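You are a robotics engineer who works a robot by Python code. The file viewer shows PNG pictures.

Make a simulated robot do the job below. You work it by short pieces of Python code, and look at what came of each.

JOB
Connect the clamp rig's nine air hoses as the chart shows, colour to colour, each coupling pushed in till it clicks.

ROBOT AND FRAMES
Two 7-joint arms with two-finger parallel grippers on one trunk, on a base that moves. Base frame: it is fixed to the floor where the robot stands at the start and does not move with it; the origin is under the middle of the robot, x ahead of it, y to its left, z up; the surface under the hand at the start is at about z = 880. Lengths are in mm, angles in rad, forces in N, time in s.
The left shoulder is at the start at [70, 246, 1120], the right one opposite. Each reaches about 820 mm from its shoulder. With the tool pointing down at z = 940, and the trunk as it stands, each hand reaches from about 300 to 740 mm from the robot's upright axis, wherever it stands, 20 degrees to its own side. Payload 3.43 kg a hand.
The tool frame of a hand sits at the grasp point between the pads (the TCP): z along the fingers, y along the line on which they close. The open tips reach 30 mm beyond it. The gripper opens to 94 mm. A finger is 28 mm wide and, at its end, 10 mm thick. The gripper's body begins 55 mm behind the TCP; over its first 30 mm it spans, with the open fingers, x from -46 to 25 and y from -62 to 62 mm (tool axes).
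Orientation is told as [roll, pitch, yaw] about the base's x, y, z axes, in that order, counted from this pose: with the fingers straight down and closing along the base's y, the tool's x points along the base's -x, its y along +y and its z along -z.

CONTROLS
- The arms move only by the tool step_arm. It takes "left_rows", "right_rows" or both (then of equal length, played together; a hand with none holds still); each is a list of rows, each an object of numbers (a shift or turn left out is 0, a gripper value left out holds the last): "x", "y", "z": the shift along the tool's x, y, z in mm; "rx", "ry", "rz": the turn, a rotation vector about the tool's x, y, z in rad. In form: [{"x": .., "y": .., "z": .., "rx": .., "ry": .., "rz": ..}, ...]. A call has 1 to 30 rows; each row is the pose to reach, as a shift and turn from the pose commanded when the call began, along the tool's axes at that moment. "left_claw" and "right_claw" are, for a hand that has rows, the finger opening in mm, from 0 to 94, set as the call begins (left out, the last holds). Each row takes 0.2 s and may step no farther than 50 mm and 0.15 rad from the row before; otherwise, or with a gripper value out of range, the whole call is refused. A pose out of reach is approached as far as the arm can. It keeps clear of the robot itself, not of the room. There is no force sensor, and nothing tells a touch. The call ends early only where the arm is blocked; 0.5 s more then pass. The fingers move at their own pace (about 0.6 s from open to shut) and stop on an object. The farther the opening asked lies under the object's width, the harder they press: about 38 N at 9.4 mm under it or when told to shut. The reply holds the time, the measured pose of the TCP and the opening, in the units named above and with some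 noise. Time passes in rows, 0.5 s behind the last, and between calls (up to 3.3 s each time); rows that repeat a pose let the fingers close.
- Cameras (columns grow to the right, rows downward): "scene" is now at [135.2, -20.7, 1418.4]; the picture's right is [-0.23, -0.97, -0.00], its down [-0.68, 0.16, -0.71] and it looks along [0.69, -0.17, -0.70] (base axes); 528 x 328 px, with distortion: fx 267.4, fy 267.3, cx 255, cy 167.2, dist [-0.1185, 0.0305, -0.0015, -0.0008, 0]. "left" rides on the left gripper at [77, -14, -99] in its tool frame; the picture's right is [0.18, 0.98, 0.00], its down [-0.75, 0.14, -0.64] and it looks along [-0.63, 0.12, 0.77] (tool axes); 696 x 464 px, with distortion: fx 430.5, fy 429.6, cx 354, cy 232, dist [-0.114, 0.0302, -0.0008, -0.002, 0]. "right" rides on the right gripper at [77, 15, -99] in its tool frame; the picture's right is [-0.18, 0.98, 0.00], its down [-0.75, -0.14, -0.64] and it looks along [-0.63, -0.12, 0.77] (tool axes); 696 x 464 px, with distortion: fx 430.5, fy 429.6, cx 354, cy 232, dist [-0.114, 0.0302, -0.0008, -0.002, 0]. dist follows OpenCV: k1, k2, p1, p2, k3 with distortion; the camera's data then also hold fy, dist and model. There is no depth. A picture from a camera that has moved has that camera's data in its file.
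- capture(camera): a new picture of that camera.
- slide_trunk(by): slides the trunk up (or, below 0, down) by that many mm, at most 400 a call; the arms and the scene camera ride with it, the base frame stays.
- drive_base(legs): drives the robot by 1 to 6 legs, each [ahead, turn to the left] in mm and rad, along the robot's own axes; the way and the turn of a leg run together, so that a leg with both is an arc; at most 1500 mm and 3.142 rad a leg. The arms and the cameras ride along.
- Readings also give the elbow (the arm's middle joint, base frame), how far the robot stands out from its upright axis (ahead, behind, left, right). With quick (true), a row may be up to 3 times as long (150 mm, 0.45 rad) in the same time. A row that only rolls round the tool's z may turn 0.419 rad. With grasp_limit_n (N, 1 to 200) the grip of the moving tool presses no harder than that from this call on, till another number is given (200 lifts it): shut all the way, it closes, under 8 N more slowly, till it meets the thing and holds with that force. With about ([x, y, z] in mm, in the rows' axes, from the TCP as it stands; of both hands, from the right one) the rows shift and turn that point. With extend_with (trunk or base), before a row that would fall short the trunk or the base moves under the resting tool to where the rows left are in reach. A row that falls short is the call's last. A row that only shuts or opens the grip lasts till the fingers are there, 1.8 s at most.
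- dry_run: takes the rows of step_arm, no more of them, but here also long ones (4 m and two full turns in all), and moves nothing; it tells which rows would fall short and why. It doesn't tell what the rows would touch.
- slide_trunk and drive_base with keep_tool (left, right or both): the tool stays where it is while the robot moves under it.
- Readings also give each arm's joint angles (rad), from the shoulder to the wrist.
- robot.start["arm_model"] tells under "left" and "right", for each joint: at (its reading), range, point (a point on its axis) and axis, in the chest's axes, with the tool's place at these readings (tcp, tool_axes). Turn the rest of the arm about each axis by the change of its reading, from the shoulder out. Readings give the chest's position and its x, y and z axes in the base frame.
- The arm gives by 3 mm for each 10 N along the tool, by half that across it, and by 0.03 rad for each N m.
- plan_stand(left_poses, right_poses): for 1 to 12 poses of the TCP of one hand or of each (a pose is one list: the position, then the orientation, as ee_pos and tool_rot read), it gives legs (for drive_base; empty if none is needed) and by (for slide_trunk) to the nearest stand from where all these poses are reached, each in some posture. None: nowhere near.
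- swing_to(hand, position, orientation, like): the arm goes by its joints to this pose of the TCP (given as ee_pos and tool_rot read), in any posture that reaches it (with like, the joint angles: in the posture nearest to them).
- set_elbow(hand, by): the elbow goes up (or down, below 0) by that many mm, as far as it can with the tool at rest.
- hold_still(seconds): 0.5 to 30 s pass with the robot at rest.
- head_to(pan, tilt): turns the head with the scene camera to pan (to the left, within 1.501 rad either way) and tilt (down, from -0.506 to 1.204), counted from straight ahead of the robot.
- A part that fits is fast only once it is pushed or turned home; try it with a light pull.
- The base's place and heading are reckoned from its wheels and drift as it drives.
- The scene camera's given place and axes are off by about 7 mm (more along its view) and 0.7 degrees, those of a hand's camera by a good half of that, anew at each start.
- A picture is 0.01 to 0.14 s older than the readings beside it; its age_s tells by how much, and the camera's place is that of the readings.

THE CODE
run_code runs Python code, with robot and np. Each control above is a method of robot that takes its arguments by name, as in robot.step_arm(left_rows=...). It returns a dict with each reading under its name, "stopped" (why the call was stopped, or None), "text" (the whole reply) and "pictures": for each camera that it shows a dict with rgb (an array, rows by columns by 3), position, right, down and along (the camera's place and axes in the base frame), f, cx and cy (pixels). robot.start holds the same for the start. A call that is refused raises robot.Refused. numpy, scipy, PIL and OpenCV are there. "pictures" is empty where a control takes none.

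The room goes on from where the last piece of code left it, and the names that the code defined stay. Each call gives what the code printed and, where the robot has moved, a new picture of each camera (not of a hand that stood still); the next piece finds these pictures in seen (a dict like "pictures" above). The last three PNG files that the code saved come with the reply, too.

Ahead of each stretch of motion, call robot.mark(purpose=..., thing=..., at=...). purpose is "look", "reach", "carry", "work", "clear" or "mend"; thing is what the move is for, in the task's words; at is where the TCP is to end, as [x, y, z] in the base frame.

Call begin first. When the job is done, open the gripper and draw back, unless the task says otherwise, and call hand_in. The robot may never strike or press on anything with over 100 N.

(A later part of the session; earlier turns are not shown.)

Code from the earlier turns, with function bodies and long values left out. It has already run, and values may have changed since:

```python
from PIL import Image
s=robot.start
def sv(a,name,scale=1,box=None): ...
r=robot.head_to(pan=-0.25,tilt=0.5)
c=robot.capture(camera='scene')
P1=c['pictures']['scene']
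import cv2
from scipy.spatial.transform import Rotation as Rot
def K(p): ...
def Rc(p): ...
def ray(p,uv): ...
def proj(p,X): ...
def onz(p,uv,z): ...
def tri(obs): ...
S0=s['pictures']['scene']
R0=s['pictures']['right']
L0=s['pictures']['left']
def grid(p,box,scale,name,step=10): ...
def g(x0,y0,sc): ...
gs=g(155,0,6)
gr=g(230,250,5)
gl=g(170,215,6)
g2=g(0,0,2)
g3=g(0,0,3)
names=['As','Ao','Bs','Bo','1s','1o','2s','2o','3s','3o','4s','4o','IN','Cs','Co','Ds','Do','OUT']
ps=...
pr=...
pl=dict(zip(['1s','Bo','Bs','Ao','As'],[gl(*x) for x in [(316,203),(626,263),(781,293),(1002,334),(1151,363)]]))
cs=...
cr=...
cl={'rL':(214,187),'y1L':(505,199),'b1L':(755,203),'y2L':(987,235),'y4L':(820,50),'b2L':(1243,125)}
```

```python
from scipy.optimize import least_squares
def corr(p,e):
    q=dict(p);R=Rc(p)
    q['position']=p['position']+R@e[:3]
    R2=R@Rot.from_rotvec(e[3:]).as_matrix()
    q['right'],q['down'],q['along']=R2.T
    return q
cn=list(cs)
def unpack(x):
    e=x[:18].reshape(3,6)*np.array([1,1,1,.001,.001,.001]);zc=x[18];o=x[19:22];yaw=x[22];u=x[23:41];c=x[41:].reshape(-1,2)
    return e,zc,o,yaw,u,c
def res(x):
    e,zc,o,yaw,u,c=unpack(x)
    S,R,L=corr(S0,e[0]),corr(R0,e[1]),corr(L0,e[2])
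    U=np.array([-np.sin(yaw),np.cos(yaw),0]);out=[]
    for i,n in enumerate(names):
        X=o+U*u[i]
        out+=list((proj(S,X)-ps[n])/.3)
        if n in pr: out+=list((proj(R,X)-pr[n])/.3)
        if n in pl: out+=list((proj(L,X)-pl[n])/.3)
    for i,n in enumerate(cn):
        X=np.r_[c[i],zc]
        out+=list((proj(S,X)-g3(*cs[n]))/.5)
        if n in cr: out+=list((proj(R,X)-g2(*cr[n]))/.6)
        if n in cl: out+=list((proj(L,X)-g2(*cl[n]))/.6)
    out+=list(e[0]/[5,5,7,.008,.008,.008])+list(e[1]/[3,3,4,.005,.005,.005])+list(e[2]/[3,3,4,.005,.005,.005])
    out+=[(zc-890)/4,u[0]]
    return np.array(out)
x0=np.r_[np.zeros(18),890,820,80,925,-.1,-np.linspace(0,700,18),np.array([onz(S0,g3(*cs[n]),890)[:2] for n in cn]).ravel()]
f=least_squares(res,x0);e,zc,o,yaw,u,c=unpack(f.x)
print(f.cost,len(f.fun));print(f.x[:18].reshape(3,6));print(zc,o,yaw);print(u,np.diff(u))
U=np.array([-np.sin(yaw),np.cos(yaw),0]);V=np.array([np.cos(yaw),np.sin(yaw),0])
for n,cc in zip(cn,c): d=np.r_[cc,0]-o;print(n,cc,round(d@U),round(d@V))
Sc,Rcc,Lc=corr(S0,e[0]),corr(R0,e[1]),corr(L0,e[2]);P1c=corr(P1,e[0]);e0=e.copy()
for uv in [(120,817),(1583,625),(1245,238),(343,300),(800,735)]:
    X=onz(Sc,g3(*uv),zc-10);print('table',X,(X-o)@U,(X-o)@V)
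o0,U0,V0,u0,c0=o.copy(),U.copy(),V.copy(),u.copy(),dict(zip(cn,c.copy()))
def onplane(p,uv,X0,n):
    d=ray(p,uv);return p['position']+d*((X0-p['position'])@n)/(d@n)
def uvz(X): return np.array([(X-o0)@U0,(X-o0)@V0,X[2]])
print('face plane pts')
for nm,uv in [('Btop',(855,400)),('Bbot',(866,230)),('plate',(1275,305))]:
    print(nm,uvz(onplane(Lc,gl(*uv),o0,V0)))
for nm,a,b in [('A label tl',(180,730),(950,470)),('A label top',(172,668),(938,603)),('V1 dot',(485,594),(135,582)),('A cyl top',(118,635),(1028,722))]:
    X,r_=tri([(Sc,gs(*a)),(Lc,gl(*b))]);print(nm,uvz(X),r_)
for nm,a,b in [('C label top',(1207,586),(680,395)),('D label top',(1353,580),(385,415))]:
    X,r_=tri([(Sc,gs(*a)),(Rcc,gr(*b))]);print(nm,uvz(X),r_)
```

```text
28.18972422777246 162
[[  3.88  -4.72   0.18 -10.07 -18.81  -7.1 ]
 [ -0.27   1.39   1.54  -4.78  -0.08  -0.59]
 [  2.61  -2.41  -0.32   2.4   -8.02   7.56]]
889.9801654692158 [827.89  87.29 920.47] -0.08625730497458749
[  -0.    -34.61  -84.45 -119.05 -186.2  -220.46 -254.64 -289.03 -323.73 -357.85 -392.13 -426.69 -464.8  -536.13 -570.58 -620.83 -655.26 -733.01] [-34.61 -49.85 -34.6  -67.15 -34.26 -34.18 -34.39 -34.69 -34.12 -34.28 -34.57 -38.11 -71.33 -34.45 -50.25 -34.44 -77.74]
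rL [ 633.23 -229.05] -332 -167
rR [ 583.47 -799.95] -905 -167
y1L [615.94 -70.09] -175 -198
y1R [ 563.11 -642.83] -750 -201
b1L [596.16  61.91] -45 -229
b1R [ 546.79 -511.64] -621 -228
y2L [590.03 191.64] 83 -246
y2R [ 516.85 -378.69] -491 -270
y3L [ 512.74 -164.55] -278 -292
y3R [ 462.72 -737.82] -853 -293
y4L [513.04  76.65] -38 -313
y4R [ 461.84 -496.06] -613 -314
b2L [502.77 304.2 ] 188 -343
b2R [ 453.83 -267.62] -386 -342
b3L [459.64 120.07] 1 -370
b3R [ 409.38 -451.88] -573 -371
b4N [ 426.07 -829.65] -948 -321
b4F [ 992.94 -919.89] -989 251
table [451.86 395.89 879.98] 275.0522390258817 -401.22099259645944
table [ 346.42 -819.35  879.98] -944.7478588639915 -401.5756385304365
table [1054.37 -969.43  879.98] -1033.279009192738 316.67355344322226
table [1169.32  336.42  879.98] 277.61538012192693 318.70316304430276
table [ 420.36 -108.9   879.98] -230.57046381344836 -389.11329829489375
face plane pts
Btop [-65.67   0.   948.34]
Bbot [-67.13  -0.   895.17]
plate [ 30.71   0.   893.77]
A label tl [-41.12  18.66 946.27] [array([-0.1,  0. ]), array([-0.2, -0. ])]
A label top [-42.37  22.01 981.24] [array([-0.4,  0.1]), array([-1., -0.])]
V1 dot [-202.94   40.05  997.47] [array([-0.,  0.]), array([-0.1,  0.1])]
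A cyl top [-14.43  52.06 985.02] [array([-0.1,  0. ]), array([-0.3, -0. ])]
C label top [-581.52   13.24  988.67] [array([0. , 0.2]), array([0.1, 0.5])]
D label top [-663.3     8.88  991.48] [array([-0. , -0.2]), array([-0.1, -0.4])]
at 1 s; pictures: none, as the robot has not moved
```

```python
AM=s['arm_model']
RT0=np.diag([-1.,1,-1])
def RT(rpy): return Rot.from_euler('xyz',rpy).as_matrix()@RT0
def rpy_of(R): return Rot.from_matrix(R@RT0).as_euler('xyz')
def rodr(a,t):
    Kx=np.array([[0,-a[2],a[1]],[a[2],0,-a[0]],[-a[1],a[0],0]]);return np.eye(3)+np.sin(t)*Kx+(1-np.cos(t))*Kx@Kx
ARM={}
for h in('left','right'):
    m=AM[h];ax=np.array(m['axis']);ax/=np.linalg.norm(ax,axis=1)[:,None]
    ARM[h]=dict(q0=np.array(m['at']),lim=np.array(m['range']),pt=np.array(m['point']),ax=ax,tcp=np.array(m['tcp']),R=np.array(m['tool_axes']).T)
def fk(h,q,full=False):
    a=ARM[h];R=np.eye(3);t=np.zeros(3);P=[];A=[]
    for i in range(7):
        P.append(R@a['pt'][i]+t);A.append(R@a['ax'][i])
        Ri=rodr(a['ax'][i],q[i]-a['q0'][i]);t=R@(a['pt'][i]-Ri@a['pt'][i])+t;R=R@Ri
    p=R@a['tcp']+t;Rt=R@a['R']
    return (p,Rt,np.array(P),np.array(A)) if full else (p,Rt)
def ik(h,p,R,q,it=60,center=0.0):
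    a=ARM[h];q=np.array(q,float);lo,hi=a['lim'].T;mid=(lo+hi)/2
    for k in range(it):
        pp,RR,P,A=fk(h,q,True)
        e=np.r_[(p-pp)/300,Rot.from_matrix(R@RR.T).as_rotvec()]
        if np.linalg.norm(e)<1e-4 and (center==0 or k>it-10):break
        J=np.r_[np.cross(A,pp-P).T/300,A.T]
        Jp=J.T@np.linalg.inv(J@J.T+1e-3*np.eye(6))
        dq=Jp@e
        if center and k<it-12:
            gq=0.02*(1/np.maximum(q-lo,.05)**2-1/np.maximum(hi-q,.05)**2)
            dq+=(np.eye(7)-Jp@J)@np.clip(gq,-.1,.1)*center
        dq*=min(1,.4/np.abs(dq).max());q=np.clip(q+dq,lo,hi)
    pp,RR=fk(h,q)
    return q,np.linalg.norm(p-pp),Rot.from_matrix(R@RR.T).magnitude(),min((q-lo).min(),(hi-q).min())
for h in ARM:
    q=ARM[h]['q0'].copy();best=0
    for q4 in np.linspace(0.035,1.2,8):
        q[3]=q4;p,R,P,A=fk(h,q,True);print(round(q4,2),round(np.linalg.norm(P[5]-P[1])),end='; ')
    print()
def Rgrip(yaw,tilt): return RT([0,-tilt,yaw])
print(Rgrip(0,.35))
PU=dict(zip(names,u0));CUV={n:uvz(np.r_[c0[n],890])[:2] for n in cn}
pairs=[('IN','OUT'),('1s','Cs'),('1o','Co'),('As','2s'),('Ao','2o'),('3s','Ds'),('3o','Do'),('Bs','4s'),('Bo','4o')]
def study(ur,vr,tilt,zsh=1120):
    for h,i in(('left',0),('right',1)):
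        for pr_ in pairs:
            n=pr_[i];p=np.array([-25-vr,PU[n]-ur,945-zsh])
            q,ep,er,mg=ik(h,p,Rgrip(0,tilt),ARM[h]['q0'],center=1)
            print(h,n,p,q,round(ep,1),round(mg,2),fk(h,q,True)[2][3])
        for n in cn:
            if n[-1]==h[0].upper() or (n=='b4N' and h=='right'):
                yaw=np.pi/2 if h=='left' else -np.pi/2
                if n=='b4N':yaw=-3.0
                p=np.array([CUV[n][1]-vr,CUV[n][0]-ur,914-zsh])
                q,ep,er,mg=ik(h,p,Rgrip(yaw,tilt),ARM[h]['q0'],center=1)
                print(h,n,p,q,round(ep,1),round(mg,2),fk(h,q,True)[2][3])
study(-360,-640,.4)
```

```text
0.04 625; 0.2 627; 0.37 624; 0.53 618; 0.7 607; 0.87 592; 1.03 572; 1.2 549; 
0.04 625; 0.2 627; 0.37 624; 0.53 618; 0.7 607; 0.87 591; 1.03 572; 1.2 549; 
[[-0.94  0.    0.34]
 [ 0.    1.    0.  ]
 [-0.34  0.   -0.94]]
left IN [ 615.  -104.8 -175. ] [ 1.9  -0.26  0.98  0.9  -0.89 -1.28  1.45] 0.0 0.15 [334.33 149.48  73.26]
left 1s [ 615.   173.8 -175. ] [ 2.26  0.4   0.61  1.61 -0.99 -0.88  1.15] 0.0 0.71 [296.4  344.55 154.16]
left 1o [ 615.    139.54 -175.  ] [ 2.2   0.36  0.7   1.58 -1.03 -0.94  1.24] 0.0 0.76 [307.1  331.49 145.58]
left As [ 615.  360. -175.] [ 2.39  0.69  0.33  1.57 -0.84 -0.79  0.61] 0.0 0.58 [246.68 423.46 148.68]
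left Ao [ 615.    325.39 -175.  ] [ 2.39  0.63  0.35  1.6  -0.86 -0.77  0.71] 0.0 0.58 [255.25 407.75 155.95]
left 3s [ 615.     36.27 -175.  ] [ 2.04  0.18  0.92  1.4  -1.06 -1.13  1.44] 0.0 0.58 [335.53 275.51 115.27]
left 3o [ 615.      2.15 -175.  ] [ 1.99  0.1   0.98  1.32 -1.05 -1.19  1.48] 0.0 0.5 [341.68 251.57 103.91]
left Bs [ 615.    275.55 -175.  ] [ 2.36  0.54  0.41  1.63 -0.9  -0.77  0.85] 0.0 0.6 [268.   385.13 161.92]
left Bo [ 615.    240.95 -175.  ] [ 2.34  0.49  0.47  1.64 -0.93 -0.79  0.95] 0.0 0.63 [277.15 370.36 162.45]
left rL [ 473.31   28.06 -206.  ] [ 2.37 -0.36  0.53  1.49 -0.13 -1.33  2.87] 0.0 0.04 [272.76 129.77 173.06]
left y1L [ 442.39  184.94 -206.  ] [ 2.6  -0.21  0.29  1.96 -0.24 -0.95  2.55] 0.0 0.2 [238.84 178.97 227.22]
left b1L [ 411.32  314.75 -206.  ] [ 2.69  0.01  0.02  2.18 -0.54 -0.76  2.41] 0.0 0.28 [223.51 249.22 247.21]
left y2L [ 394.03  443.47 -206.  ] [ 2.67  0.07 -0.36  2.16 -0.52 -0.53  1.95] 0.0 0.3 [225.   277.84 244.28]
left y3L [ 347.71   81.95 -206.  ] [ 2.72 -0.3   0.65  2.09 -0.17 -1.02  2.9 ] 0.0 0.1 [201.87 144.8  238.7 ]
left y4L [ 327.24  322.28 -206.  ] [ 2.86 -0.15 -0.03  2.49 -0.47 -0.51  2.26] 0.0 0.02 [178.41 202.84 266.55]
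left b2L [ 297.4  548.1 -206. ] [ 2.69  0.13 -0.78  2.26 -0.29 -0.24  1.23] 0.0 0.26 [212.33 305.72 246.8 ]
left b3L [ 270.29  360.93 -206.  ] [ 2.97 -0.22 -0.2   2.51 -0.43 -0.34  2.  ] 90.2 0.0 [147.76 187.77 274.27]
right OUT [ 615.   -373.01 -175.  ] [ 2.43  0.2  -0.18  1.55  0.3  -0.55 -0.26] 0.0 0.53 [ 276.24 -307.92  195.86]
right Cs [ 615.   -176.13 -175.  ] [ 2.45 -0.09  0.12  1.61 -0.01 -0.51  0.39] 0.0 0.31 [ 276.5  -215.97  202.86]
right Co [ 615.   -210.58 -175.  ] [ 2.46 -0.06  0.05  1.63  0.09 -0.49  0.23] 0.0 0.34 [ 275.71 -227.43  205.03]
right 2s [ 615.    105.36 -175.  ] [ 1.96 -0.3   0.85  0.9  -0.75 -1.2   1.4 ] 0.0 0.1 [ 326.75 -138.75   84.9 ]
right 2o [ 615.     70.97 -175.  ] [ 2.04 -0.21  0.8   1.07 -0.75 -1.11  1.38] 0.0 0.19 [ 327.22 -164.05  108.47]
right Ds [ 615.   -260.83 -175.  ] [ 2.46  0.02 -0.02  1.63  0.15 -0.49  0.07] 0.0 0.42 [ 275.82 -252.5   205.68]
right Do [ 615.   -295.26 -175.  ] [ 2.46  0.09 -0.06  1.62  0.16 -0.5  -0.01] 0.0 0.49 [ 275.53 -273.21  204.29]
right 4s [ 615.    -32.13 -175.  ] [ 2.28 -0.1   0.52  1.39 -0.58 -0.8   1.14] 0.0 0.3 [ 304.4  -202.14  166.77]
right 4o [ 615.    -66.69 -175.  ] [ 2.35 -0.11  0.41  1.47 -0.45 -0.69  0.98] 0.0 0.29 [ 293.6  -203.21  181.26]
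right rR [ 472.92 -545.   -206.  ] [ 2.29  0.   -0.66  1.68  0.4  -0.65  1.12] 0.0 0.4 [ 303.66 -264.53  172.51]
right y1R [ 439.1  -390.22 -206.  ] [ 2.53 -0.27 -0.35  2.05  0.18 -0.58  1.55] 0.0 0.14 [ 255.18 -179.89  214.53]
right b1R [ 411.55 -260.92 -206.  ] [ 2.69 -0.14  0.13  2.16 -0.34 -0.77  2.4 ] 0.0 0.26 [ 220.76 -201.06  244.87]
right y2R [ 370.26 -131.05 -206.  ] [ 2.79 -0.37  0.47  2.13 -0.04 -0.89  2.58] 0.0 0.03 [ 184.94 -127.85  239.83]
right y3R [ 347.27 -493.5  -206.  ] [ 2.48 -0.22 -0.7   2.24  0.74 -0.39  0.63] 0.0 0.18 [ 264.92 -202.67  211.71]
right y4R [ 325.57 -252.71 -206.  ] [ 2.89 -0.23  0.22  2.47 -0.29 -0.62  2.4 ] 0.0 0.05 [ 166.66 -173.06  264.67]
right b2R [ 297.91  -25.82 -206.  ] [ 2.8  -0.4   0.84  2.06 -0.03 -1.06  3.  ] 0.2 0.0 [ 174.15 -112.54  236.7 ]
right b3R [ 269.5  -213.22 -206.  ] [ 2.97 -0.22  0.48  2.51 -0.26 -0.65  2.62] 34.3 0.0 [ 144.39 -170.85  271.18]
right b4N [ 318.67 -588.15 -206.  ] [ 2.15  0.1  -0.99  1.67  0.81 -1.22  2.2 ] 0.0 0.5 [ 318.28 -299.64  142.07]
at 1 s; pictures: none, as the robot has not moved
```

```python
def targets(ur,vr,tilt,zsh):
    T=[]
    for h,i in(('left',0),('right',1)):
        for n in (['IN','As','3o'] if h=='left' else ['2s','OUT','4s']):
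            T.append((h,n,np.array([-22-vr,PU[n]-ur,945-zsh]),Rgrip(0,tilt)))
        for n in (['rL','y3L','y4L','b2L','b3L'] if h=='left' else ['y2R','y4R','b2R','b3R','y3R']):
            T.append((h,n,np.array([CUV[n][1]-vr,CUV[n][0]-ur,914-zsh]),Rgrip(np.pi/2 if h=='left' else -np.pi/2,tilt)))
    return T
import time
t=time.time()
for ur,vr,zsh in [(-360,-640,1260),(-360,-660,1260),(-360,-660,1200),(-340,-640,1230),(-360,-680,1200)]:
    out=[]
    for h,n,p,R in targets(ur,vr,.4,zsh):
        q,ep,er,mg=ik(h,p,R,[2.2,.1,.5,1.6,-.5,-1,1.5],center=1)
        out.append(f"{n}:{mg:.2f}"+(f"({ep:.0f})" if ep>1 else '')+(f"[{q[3]:.2f}]" if n in PU else ''))
    print(ur,vr,zsh,' '.join(out))
print(time.time()-t)
import inspect
print([m for m in dir(robot) if not m.startswith('_')])
```

```text
-360 -640 1260 IN:0.08[0.70] As:0.97[1.45] 3o:0.50[1.18] rL:0.00 y3L:0.00(16) y4L:0.00(3) b2L:0.42 b3L:0.05 2s:0.08[0.70] OUT:0.98[1.43] 4s:0.57[1.27] y2R:0.00 y4R:0.00(8) b2R:0.00(58) b3R:0.00(40) y3R:0.43
-360 -660 1260 IN:0.00(11)[0.44] As:1.04[1.34] 3o:0.45[1.06] rL:0.00 y3L:0.00(10) y4L:0.00(1) b2L:0.47 b3L:0.07 2s:0.00(12)[0.43] OUT:1.04[1.33] 4s:0.53[1.15] y2R:0.00 y4R:0.00(3) b2R:0.00(48) b3R:0.00(27) y3R:0.49
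-360 -660 1200 IN:0.06[0.63] As:0.91[1.42] 3o:0.49[1.15] rL:0.00 y3L:0.00 y4L:0.07 b2L:0.37 b3L:0.00(5) 2s:0.06[0.63] OUT:0.91[1.40] 4s:0.57[1.23] y2R:0.00 y4R:0.00 b2R:0.00(28) b3R:0.00(11) y3R:0.40
-340 -640 1230 IN:0.02[0.63] As:0.90[1.51] 3o:0.46[1.17] rL:0.00(2) y3L:0.00(14) y4L:0.00(4) b2L:0.32 b3L:0.00(13) 2s:0.20[0.89] OUT:0.91[1.44] 4s:0.63[1.36] y2R:0.00(1) y4R:0.00(6) b2R:0.00(39) b3R:0.00(30) y3R:0.42
-360 -680 1200 IN:0.00(46)[0.29] As:0.97[1.30] 3o:0.44[1.01] rL:0.00 y3L:0.00 y4L:0.12 b2L:0.43 b3L:0.05 2s:0.00(48)[0.28] OUT:0.97[1.29] 4s:0.53[1.11] y2R:0.00 y4R:0.01 b2R:0.00(22) b3R:0.00(6) y3R:0.47
3.5382442474365234
['Refused', 'start']
at 1 s; pictures: none, as the robot has not moved
```

```python
rng=np.random.default_rng(0)
def sols(h,p,R,n=24):
    lo,hi=ARM[h]['lim'].T;out={}
    for k in range(n):
        q0=lo+(hi-lo)*rng.uniform(.15,.85,7);q0[0]=rng.uniform(0.5,2.8);q0[1]=rng.uniform(-.2,1.2)
        q,ep,er,mg=ik(h,p,R,q0,center=1,it=70)
        if ep<1 and er<.01:
            key=int(np.sign(q[5]))
            if key not in out or mg>out[key][0]: out[key]=(mg,q)
    return out
for ur,vr,zsh in [(-360,-660,1180)]:
    for h,n,p,R in targets(ur,vr,.4,zsh):
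        so=sols(h,p,R)
        print(h,n,p,*[f"\n    {k}: {v[0]:.2f} {v[1]} elbow {fk(h,v[1],True)[2][3].round()}" for k,v in sorted(so.items())])
```

```text
left IN [ 638.  -104.8 -235. ] 
    -1: 0.11 [ 1.62 -0.29  1.17  0.67 -1.19 -1.33  1.4 ] elbow [340. 138.   1.] 
    1: 0.12 [ 1.6  -0.28  1.22  0.67  1.14  1.35 -2.5 ] elbow [340. 139.  -3.]
left As [ 638.  360. -235.] 
    -1: 1.08 [ 1.73  0.97  1.17  1.43 -1.33 -1.13  0.82] elbow [256. 469.  19.] 
    1: 0.21 [ 2.11 -0.19 -0.54  1.43 -2.2   0.73  2.01] elbow [329. 208. 126.]
left 3o [ 638.      2.15 -235.  ] 
    -1: 0.51 [ 1.72  0.11  1.15  1.16 -1.29 -1.26  1.47] elbow [359. 252.  31.] 
    1: 0.52 [ 1.71  0.12  1.17  1.16  1.13  1.27 -2.37] elbow [359. 253.  28.]
left rL [ 493.31   28.06 -266.  ] 
    -1: 0.32 [ 1.47  0.13  1.43  1.36 -0.97 -2.22 -2.68] elbow [359. 256. -32.] 
    1: 0.49 [ 1.66  0.09  1.2   1.36  0.96  1.97 -0.97] elbow [360. 244.  15.]
left y3L [ 367.71   81.95 -266.  ] 
    -1: 0.53 [ 1.6   0.39  1.28  1.99 -0.93 -2.1  -2.39] elbow [348. 330.   1.] 
    1: 0.53 [ 1.74  0.34  1.16  1.99  0.97  1.93 -0.59] elbow [350. 319.  35.]
left y4L [ 347.24  322.28 -266.  ] 
    -1: 0.14 [ 2.57 -0.25 -0.07  2.37 -0.52 -0.32  2.3 ] elbow [246. 178. 221.] 
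    1: 0.14 [ 1.8   1.3   1.01  2.37  0.51  2.02 -1.13] elbow [174. 518.   8.]
left b2L [ 317.4  548.1 -266. ] 
    -1: 0.35 [ 2.44  0.18 -0.7   2.16 -0.08 -0.1   1.08] elbow [268. 316. 201.] 
    1: 0.35 [ 1.41  1.91  1.42  2.16  0.54  1.69 -1.73] elbow [  1. 529.   7.]
left b3L [ 290.29  360.93 -266.  ]
right 2s [ 638.    105.36 -235.  ] 
    -1: 0.09 [ 1.65 -0.31  1.08  0.66 -1.09 -1.29  1.38] elbow [ 338. -133.    8.] 
    1: 0.12 [ 1.59 -0.28  1.25  0.67  1.11  1.36 -2.51] elbow [ 341. -139.   -5.]
right OUT [ 638.   -373.01 -235.  ] 
    -1: 0.90 [ 2.06  0.82  0.63  1.42 -1.07 -0.85  0.67] elbow [ 267. -445.   79.] 
    1: 0.24 [ 2.1  -0.16 -0.56  1.42 -2.2   0.75  1.98] elbow [ 332. -215.  123.]
right 4s [ 638.    -32.13 -235.  ] 
    -1: 0.61 [ 1.73  0.21  1.15  1.25 -1.32 -1.24  1.46] elbow [ 357. -279.   34.] 
    1: 0.61 [ 1.72  0.21  1.16  1.25  1.12  1.25 -2.37] elbow [ 357. -280.   33.]
right y2R [ 390.26 -131.05 -266.  ] 
    -1: 0.49 [ 1.58  0.56  1.3   2.02 -0.99 -2.14 -2.5 ] elbow [ 330. -376.   -6.] 
    1: 0.49 [ 2.    0.37  0.89  2.02  1.23  1.61 -0.57] elbow [ 331. -328.   99.]
right y4R [ 345.57 -252.71 -266.  ] 
    -1: 0.02 [ 2.63 -0.38  0.15  2.35 -0.27 -0.42  2.35] elbow [ 226. -135.  220.] 
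    1: 0.16 [ 2.24  0.72  0.57  2.35  1.08  1.51 -0.61] elbow [ 264. -426.  122.]
right b2R [ 317.91  -25.82 -266.  ] 
    -1: 0.54 [ 1.62  0.18  1.27  1.97 -0.86 -2.06 -2.23] elbow [ 360. -270.    7.] 
    1: 0.54 [ 1.74  0.14  1.19  1.97  1.06  1.91 -0.4 ] elbow [ 358. -260.   37.]
right b3R [ 289.5  -213.22 -266.  ] 
    -1: 0.03 [ 1.86  0.85  0.95  2.49 -1.14 -1.92 -2.47] elbow [ 276. -447.   43.] 
    1: 0.03 [ 2.22  0.57  0.64  2.49  1.14  1.46 -0.34] elbow [ 286. -387.  135.]
right y3R [ 367.27 -493.5  -266.  ] 
    -1: 0.38 [ 2.41  0.04 -0.54  2.13 -0.18 -0.21  1.43] elbow [ 282. -272.  198.] 
    1: 0.38 [ 1.75  1.7   1.12  2.13  0.45  1.87 -1.67] elbow [  62. -537.  -15.]
at 1 s; pictures: none, as the robot has not moved
```

```python
def nulltrace(h,p,R,q,step=.06,n=40):
    out=[]
    lo,hi=ARM[h]['lim'].T;save=ARM[h]['lim'].copy();ARM[h]['lim']=np.c_[lo-1,hi+1]
    q=ik(h,p,R,q)[0];q0=q.copy()
    for sg in(1,-1):
        q=q0.copy();prev=None
        for k in range(n):
            pp,RR,P,A=fk(h,q,True);J=np.r_[np.cross(A,pp-P).T/300,A.T];nv=np.linalg.svd(J)[2][-1]
            if prev is None: nv*=sg*np.sign(nv[2])
            elif nv@prev<0: nv=-nv
            prev=nv;q,ep,er,_=ik(h,p,R,q+nv*step)
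            if ep>1:break
            out.append((sg*(k+1),q.copy(),min((q-lo).min(),(hi-q).min()),fk(h,q,True)[2][3]))
    ARM[h]['lim']=save
    return sorted(out,key=lambda x:x[0])
for n,h in [('As','left'),('Bs','left'),('1s','left')]:
  for vr in (-640,-690):
    p=np.array([-22-vr,PU[n]+360,945-1160]);print(n,vr)
    for k,q,mg,el in nulltrace(h,p,Rgrip(0,.4),[1.72,.5,1.16,1.25,1.12,1.25,-2.6],step=.1,n=12)[::3]: print('  ',k,q,round(mg,2),el.round())
```

```text
As -640
   -12 [ 2.27  0.72  0.39  1.55  1.8   0.74 -2.87] 0.14 [259. 429. 124.]
   -9 [ 2.2   0.82  0.54  1.55  1.61  0.85 -2.84] 0.16 [253. 449. 102.]
   -6 [ 2.1   0.91  0.72  1.55  1.44  0.96 -2.85] 0.15 [247. 464.  78.]
   -3 [ 1.97  0.98  0.91  1.55  1.3   1.07 -2.87] 0.13 [243. 474.  54.]
   1 [ 1.78  1.04  1.18  1.55  1.14  1.2  -2.92] 0.08 [238. 483.  24.]
   4 [ 1.62  1.07  1.4   1.55  1.04  1.28 -2.96] 0.04 [236. 486.   3.]
   7 [ 1.46  1.07  1.61  1.55  0.94  1.36 -3.  ] -0.0 [234. 486. -17.]
   10 [ 1.3   1.06  1.82  1.55  0.83  1.45 -3.06] -0.05 [232. 485. -38.]
As -690
   -12 [ 2.12  0.6   0.44  1.27  2.    0.78 -3.06] -0.06 [294. 399. 106.]
   -9 [ 2.06  0.68  0.6   1.27  1.79  0.87 -3.02] -0.01 [289. 417.  88.]
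   -6 [ 1.97  0.76  0.78  1.27  1.6   0.96 -3.  ] 0.0 [284. 431.  68.]
   -3 [ 1.87  0.82  0.97  1.27  1.43  1.06 -3.01] -0.0 [280. 442.  47.]
   1 [ 1.71  0.88  1.24  1.27  1.23  1.19 -3.04] -0.04 [276. 451.  19.]
   4 [ 1.57  0.9   1.45  1.27  1.09  1.28 -3.07] -0.07 [274. 454.  -3.]
   7 [ 1.44  0.9   1.65  1.27  0.96  1.37 -3.12] -0.12 [272. 454. -24.]
   10 [ 1.31  0.88  1.86  1.27  0.82  1.46 -3.17] -0.17 [271. 452. -45.]
Bs -640
   -12 [ 2.25  0.56  0.44  1.61  1.75  0.72 -2.61] 0.39 [283. 388. 138.]
   -9 [ 2.18  0.66  0.59  1.61  1.56  0.84 -2.59] 0.41 [280. 412. 116.]
   -6 [ 2.08  0.76  0.75  1.61  1.39  0.97 -2.61] 0.39 [276. 431.  91.]
   -3 [ 1.96  0.83  0.93  1.61  1.24  1.09 -2.64] 0.36 [273. 444.  64.]
   1 [ 1.77  0.9   1.19  1.61  1.07  1.23 -2.7 ] 0.3 [270. 456.  30.]
   4 [ 1.62  0.93  1.39  1.61  0.95  1.33 -2.76] 0.24 [267. 460.   5.]
   7 [ 1.47  0.93  1.59  1.61  0.84  1.43 -2.82] 0.18 [265. 461. -19.]
   10 [ 1.32  0.92  1.79  1.61  0.72  1.52 -2.88] 0.12 [263. 460. -43.]
Bs -690
   -12 [ 2.12  0.46  0.48  1.34  1.93  0.76 -2.82] 0.19 [310. 362. 117.]
   -9 [ 2.06  0.55  0.64  1.34  1.72  0.86 -2.78] 0.22 [307. 382.  99.]
   -6 [ 1.97  0.63  0.8   1.34  1.53  0.97 -2.77] 0.23 [305. 400.  78.]
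   -3 [ 1.87  0.69  0.99  1.34  1.36  1.08 -2.79] 0.21 [302. 413.  55.]
   1 [ 1.71  0.75  1.24  1.34  1.15  1.22 -2.83] 0.17 [299. 424.  23.]
   4 [ 1.58  0.77  1.44  1.34  1.    1.32 -2.88] 0.12 [297. 428.  -1.]
   7 [ 1.45  0.78  1.64  1.34  0.86  1.42 -2.94] 0.06 [295. 429. -25.]
   10 [ 1.32  0.76  1.83  1.34  0.72  1.52 -3.01] -0.0 [294. 426. -49.]
1s -640
   -12 [ 2.21  0.33  0.52  1.59  1.75  0.74 -2.39] 0.61 [309. 325. 146.]
   -9 [ 2.14  0.43  0.66  1.59  1.55  0.86 -2.38] 0.63 [311. 350. 125.]
   -6 [ 2.04  0.52  0.81  1.59  1.38  0.99 -2.39] 0.61 [312. 372. 101.]
   -3 [ 1.93  0.6   0.98  1.59  1.21  1.12 -2.43] 0.57 [313. 389.  73.]
   1 [ 1.76  0.67  1.21  1.59  1.02  1.28 -2.5 ] 0.5 [312. 404.  35.]
   4 [ 1.62  0.7   1.39  1.59  0.88  1.4  -2.57] 0.43 [310. 410.   7.]
   7 [ 1.48  0.71  1.58  1.59  0.74  1.51 -2.65] 0.36 [308. 412. -21.]
   10 [ 1.34  0.7   1.76  1.59  0.6   1.62 -2.73] 0.27 [306. 410. -49.]
1s -690
   -12 [ 2.09  0.25  0.54  1.32  1.91  0.79 -2.61] 0.39 [329. 303. 120.]
   -9 [ 2.03  0.34  0.69  1.32  1.7   0.89 -2.58] 0.42 [330. 325. 103.]
   -6 [ 1.95  0.42  0.84  1.32  1.5   1.   -2.58] 0.43 [331. 344.  82.]
   -3 [ 1.85  0.48  1.01  1.32  1.32  1.11 -2.6 ] 0.41 [332. 359.  59.]
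   1 [ 1.7   0.54  1.25  1.32  1.09  1.27 -2.65] 0.35 [331. 372.  25.]
   4 [ 1.58  0.57  1.44  1.32  0.93  1.38 -2.71] 0.29 [330. 377.  -1.]
   7 [ 1.46  0.57  1.62  1.32  0.77  1.48 -2.78] 0.22 [328. 378. -27.]
   10 [ 1.34  0.56  1.8   1.32  0.61  1.59 -2.86] 0.15 [326. 375. -52.]
at 1 s; pictures: none, as the robot has not moved
```

```python
def W(u,v,z): return np.r_[(o0+U0*u+V0*v)[:2],z]
yaw0=np.arctan2(V0[1],V0[0])
def pose(u,v,z,yw,tilt=.4): return list(map(float,np.r_[W(u,v,z),0,-tilt,yaw0+yw]))
ps_=robot.plan_stand(left_poses=[pose(PU['IN'],-22,945,0),pose(PU['As'],-22,945,0),pose(-332,-167,914,np.pi/2)],right_poses=[pose(PU['2s'],-22,945,0),pose(PU['OUT'],-22,945,0),pose(-905,-167,914,-np.pi/2)])
print(ps_)
robot.mark(purpose="look", thing="room between trunk and table edge", at=[496.9,18.2,1232.0])
r=robot.head_to(pan=0,tilt=1.2)
P2=robot.capture(camera='scene')['pictures']['scene'];print({k:v for k,v in P2.items() if k!='rgb'})
grid(P2,(0,0,528,328),3,'a.png',20)
```

```text
{'stopped': None, 'text': 'legs: [[0.0, -0.644], [375.0, 0.0], [0.0, 0.644]]\nby: 0.0', 'legs': [[0.0, -0.644], [375.0, 0.0], [0.0, 0.644]], 'by': 0.0, 'pictures': {}}
{'position': array([ 109.2,   -0.2, 1387.2]), 'right': array([-0., -1., -0.]), 'down': array([-0.93,  0.  , -0.36]), 'along': array([ 0.36,  0.  , -0.93]), 'f': 267.4, 'cx': 255.0, 'cy': 167.2, 'fy': 267.3, 'dist': array([-0.12,  0.03, -0.  , -0.  ,  0.  ]), 'model': 'radial', 'age_s': 0.031}
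at 3 s; pictures: scene, a.png
```

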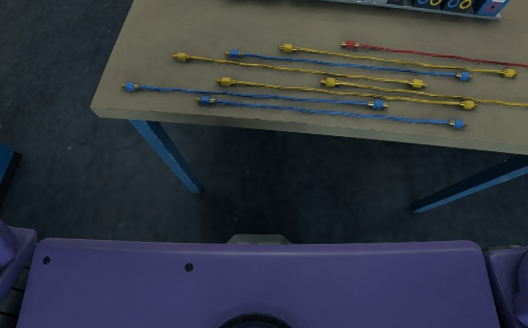

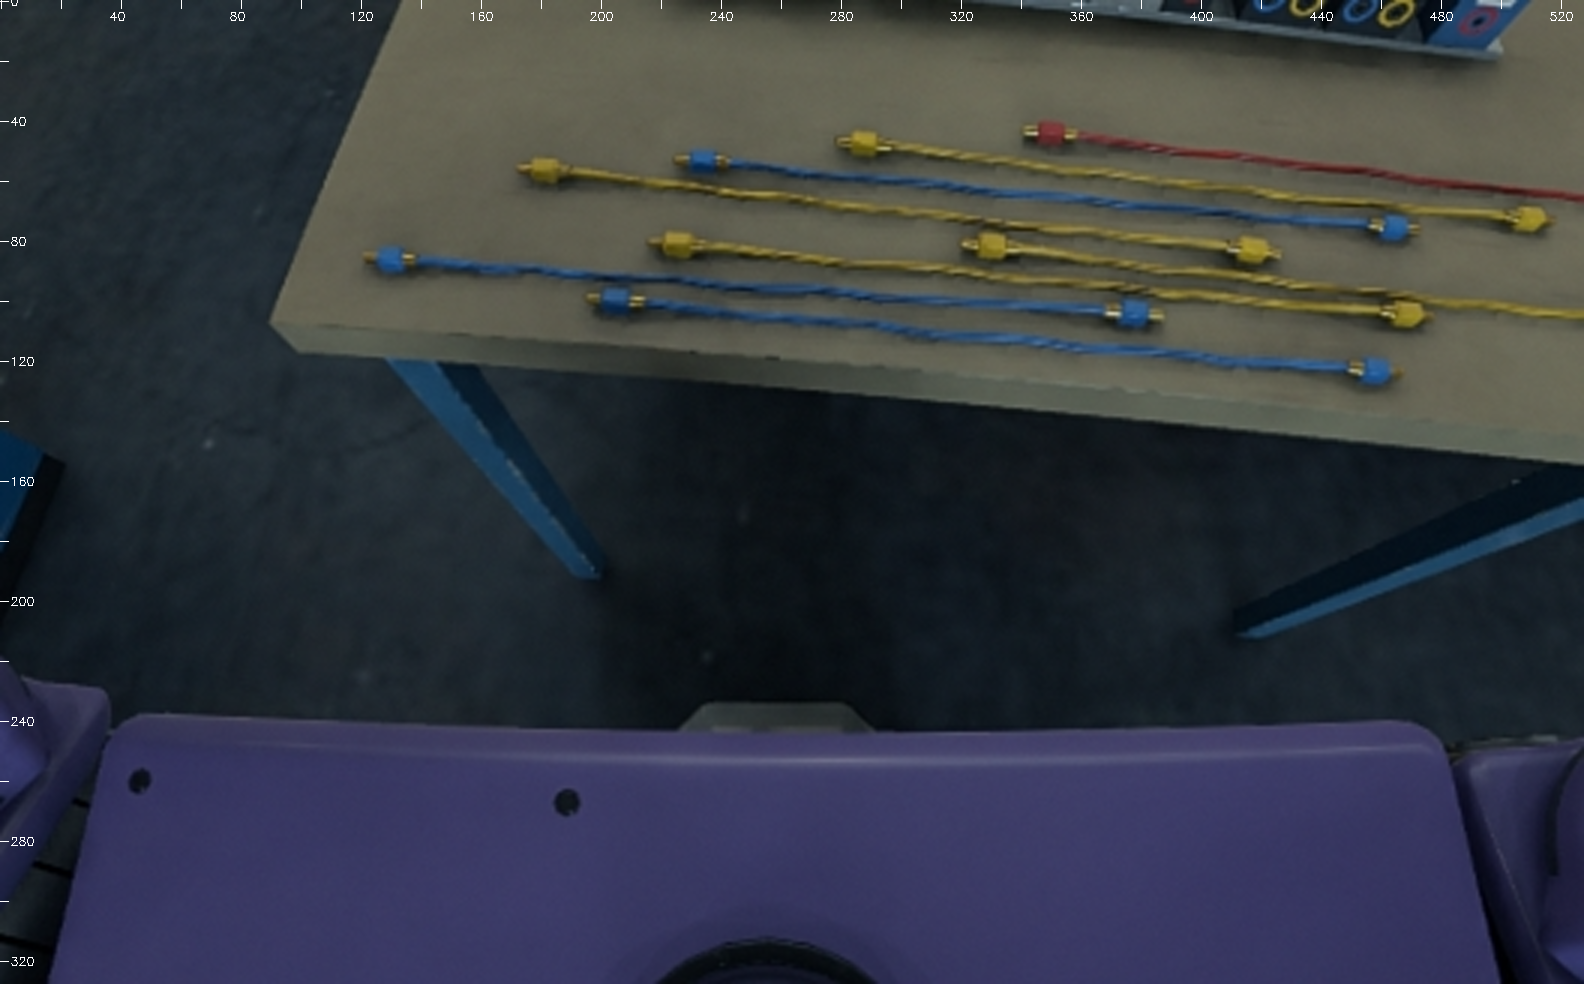

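```python
robot.mark(purpose="look", thing="free room on the right for the base's turn", at=[387.4,-434.8,1253.2])
r=robot.head_to(pan=-1.1,tilt=0.75)
P3=robot.capture(camera='scene')['pictures']['scene']
grid(P3,(0,0,528,328),3,'a.png',20)
```

```text
at 4 s; pictures: scene, a.png
```

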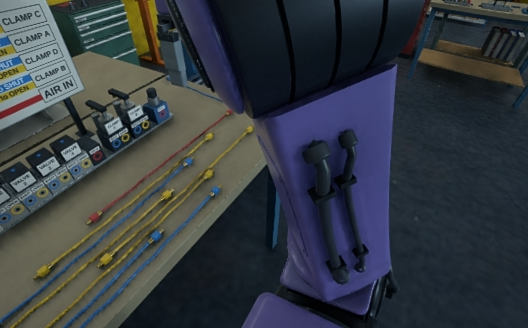

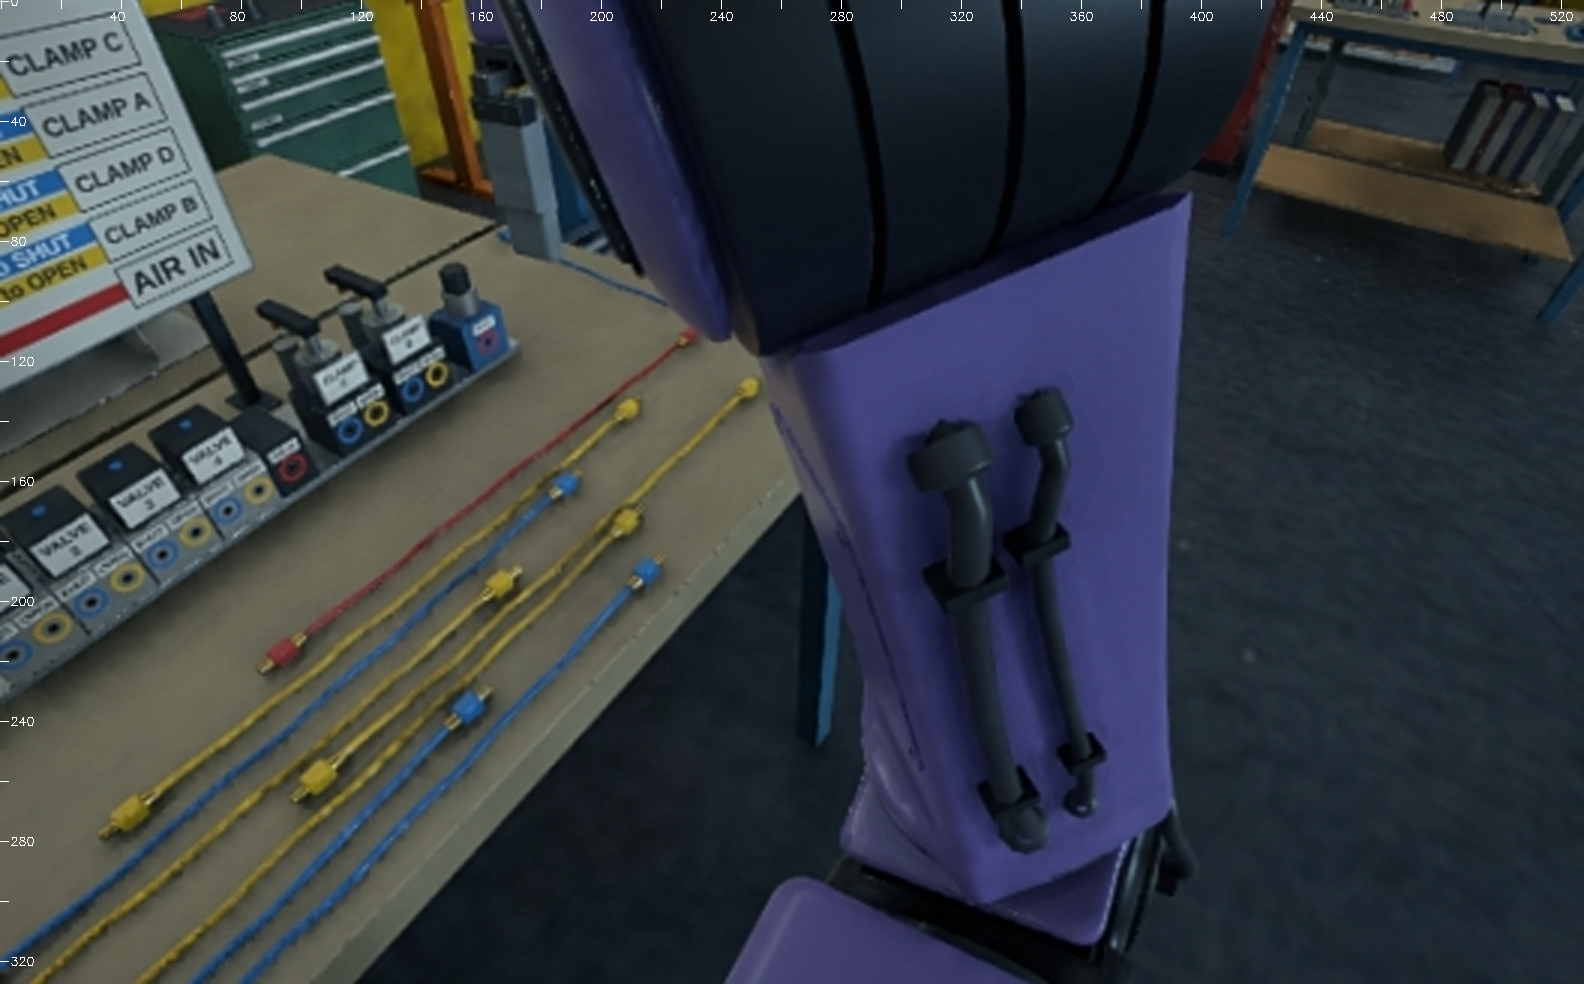

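```python
tg=W(-360,-635,0)[:2]-np.array([1.6,-1.0]);a=float(np.arctan2(tg[1],tg[0]));d=float(np.linalg.norm(tg))
print(tg,a,d)
robot.mark(purpose="reach", thing="stand in front of the clamp rig and hoses", at=[662,-241,1232])
robot.head_to(pan=0,tilt=0.95)
r=robot.drive_base(legs=[[0,a],[d,0],[0,float(yaw0-a)]])
print(r['text'])
cp=robot.capture(camera='scene')['pictures']['scene']
grid(cp,(0,0,528,328),3,'a.png',20)
```

```text
[ 162.64 -215.66] -0.9246664071989311 270.11311130821787
time_s: 13.1
left_ee_pos: [657.8, -255.3, 1232.1]
left_tool_rot: [0.0, -0.001, -0.115]
left_grip_width: 93.9
left_joint angles: [2.681, -0.106, 0.621, 1.052, 0.494, -2.026, 1.267]
left_elbow: [403.5, -43.8, 1365.8]
right_ee_pos: [498.2, -693.6, 1253.1]
right_tool_rot: [-0.001, 0.0, -0.112]
right_grip_width: 94.4
right_joint angles: [2.962, -0.202, -0.796, 1.539, 0.92, -1.976, -0.119]
right_elbow: [276.9, -441.9, 1399.9]
trunk travel left (down, up): [-700.0, 140.0]
robot x, y, heading: [162.1, -213.1, -0.112]
stands out: [552.0, 272.0, 309.0, 496.0]
chest position: [162.4, -217.9, 1119.7]
chest axes: [[0.9934, -0.1147, -0.0001], [0.1147, 0.9934, -0.0002], [0.0002, 0.0002, 1.0]]
head pan, tilt: [0.0, 0.948]
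at 13 s; pictures: scene, right, left, a.png
```

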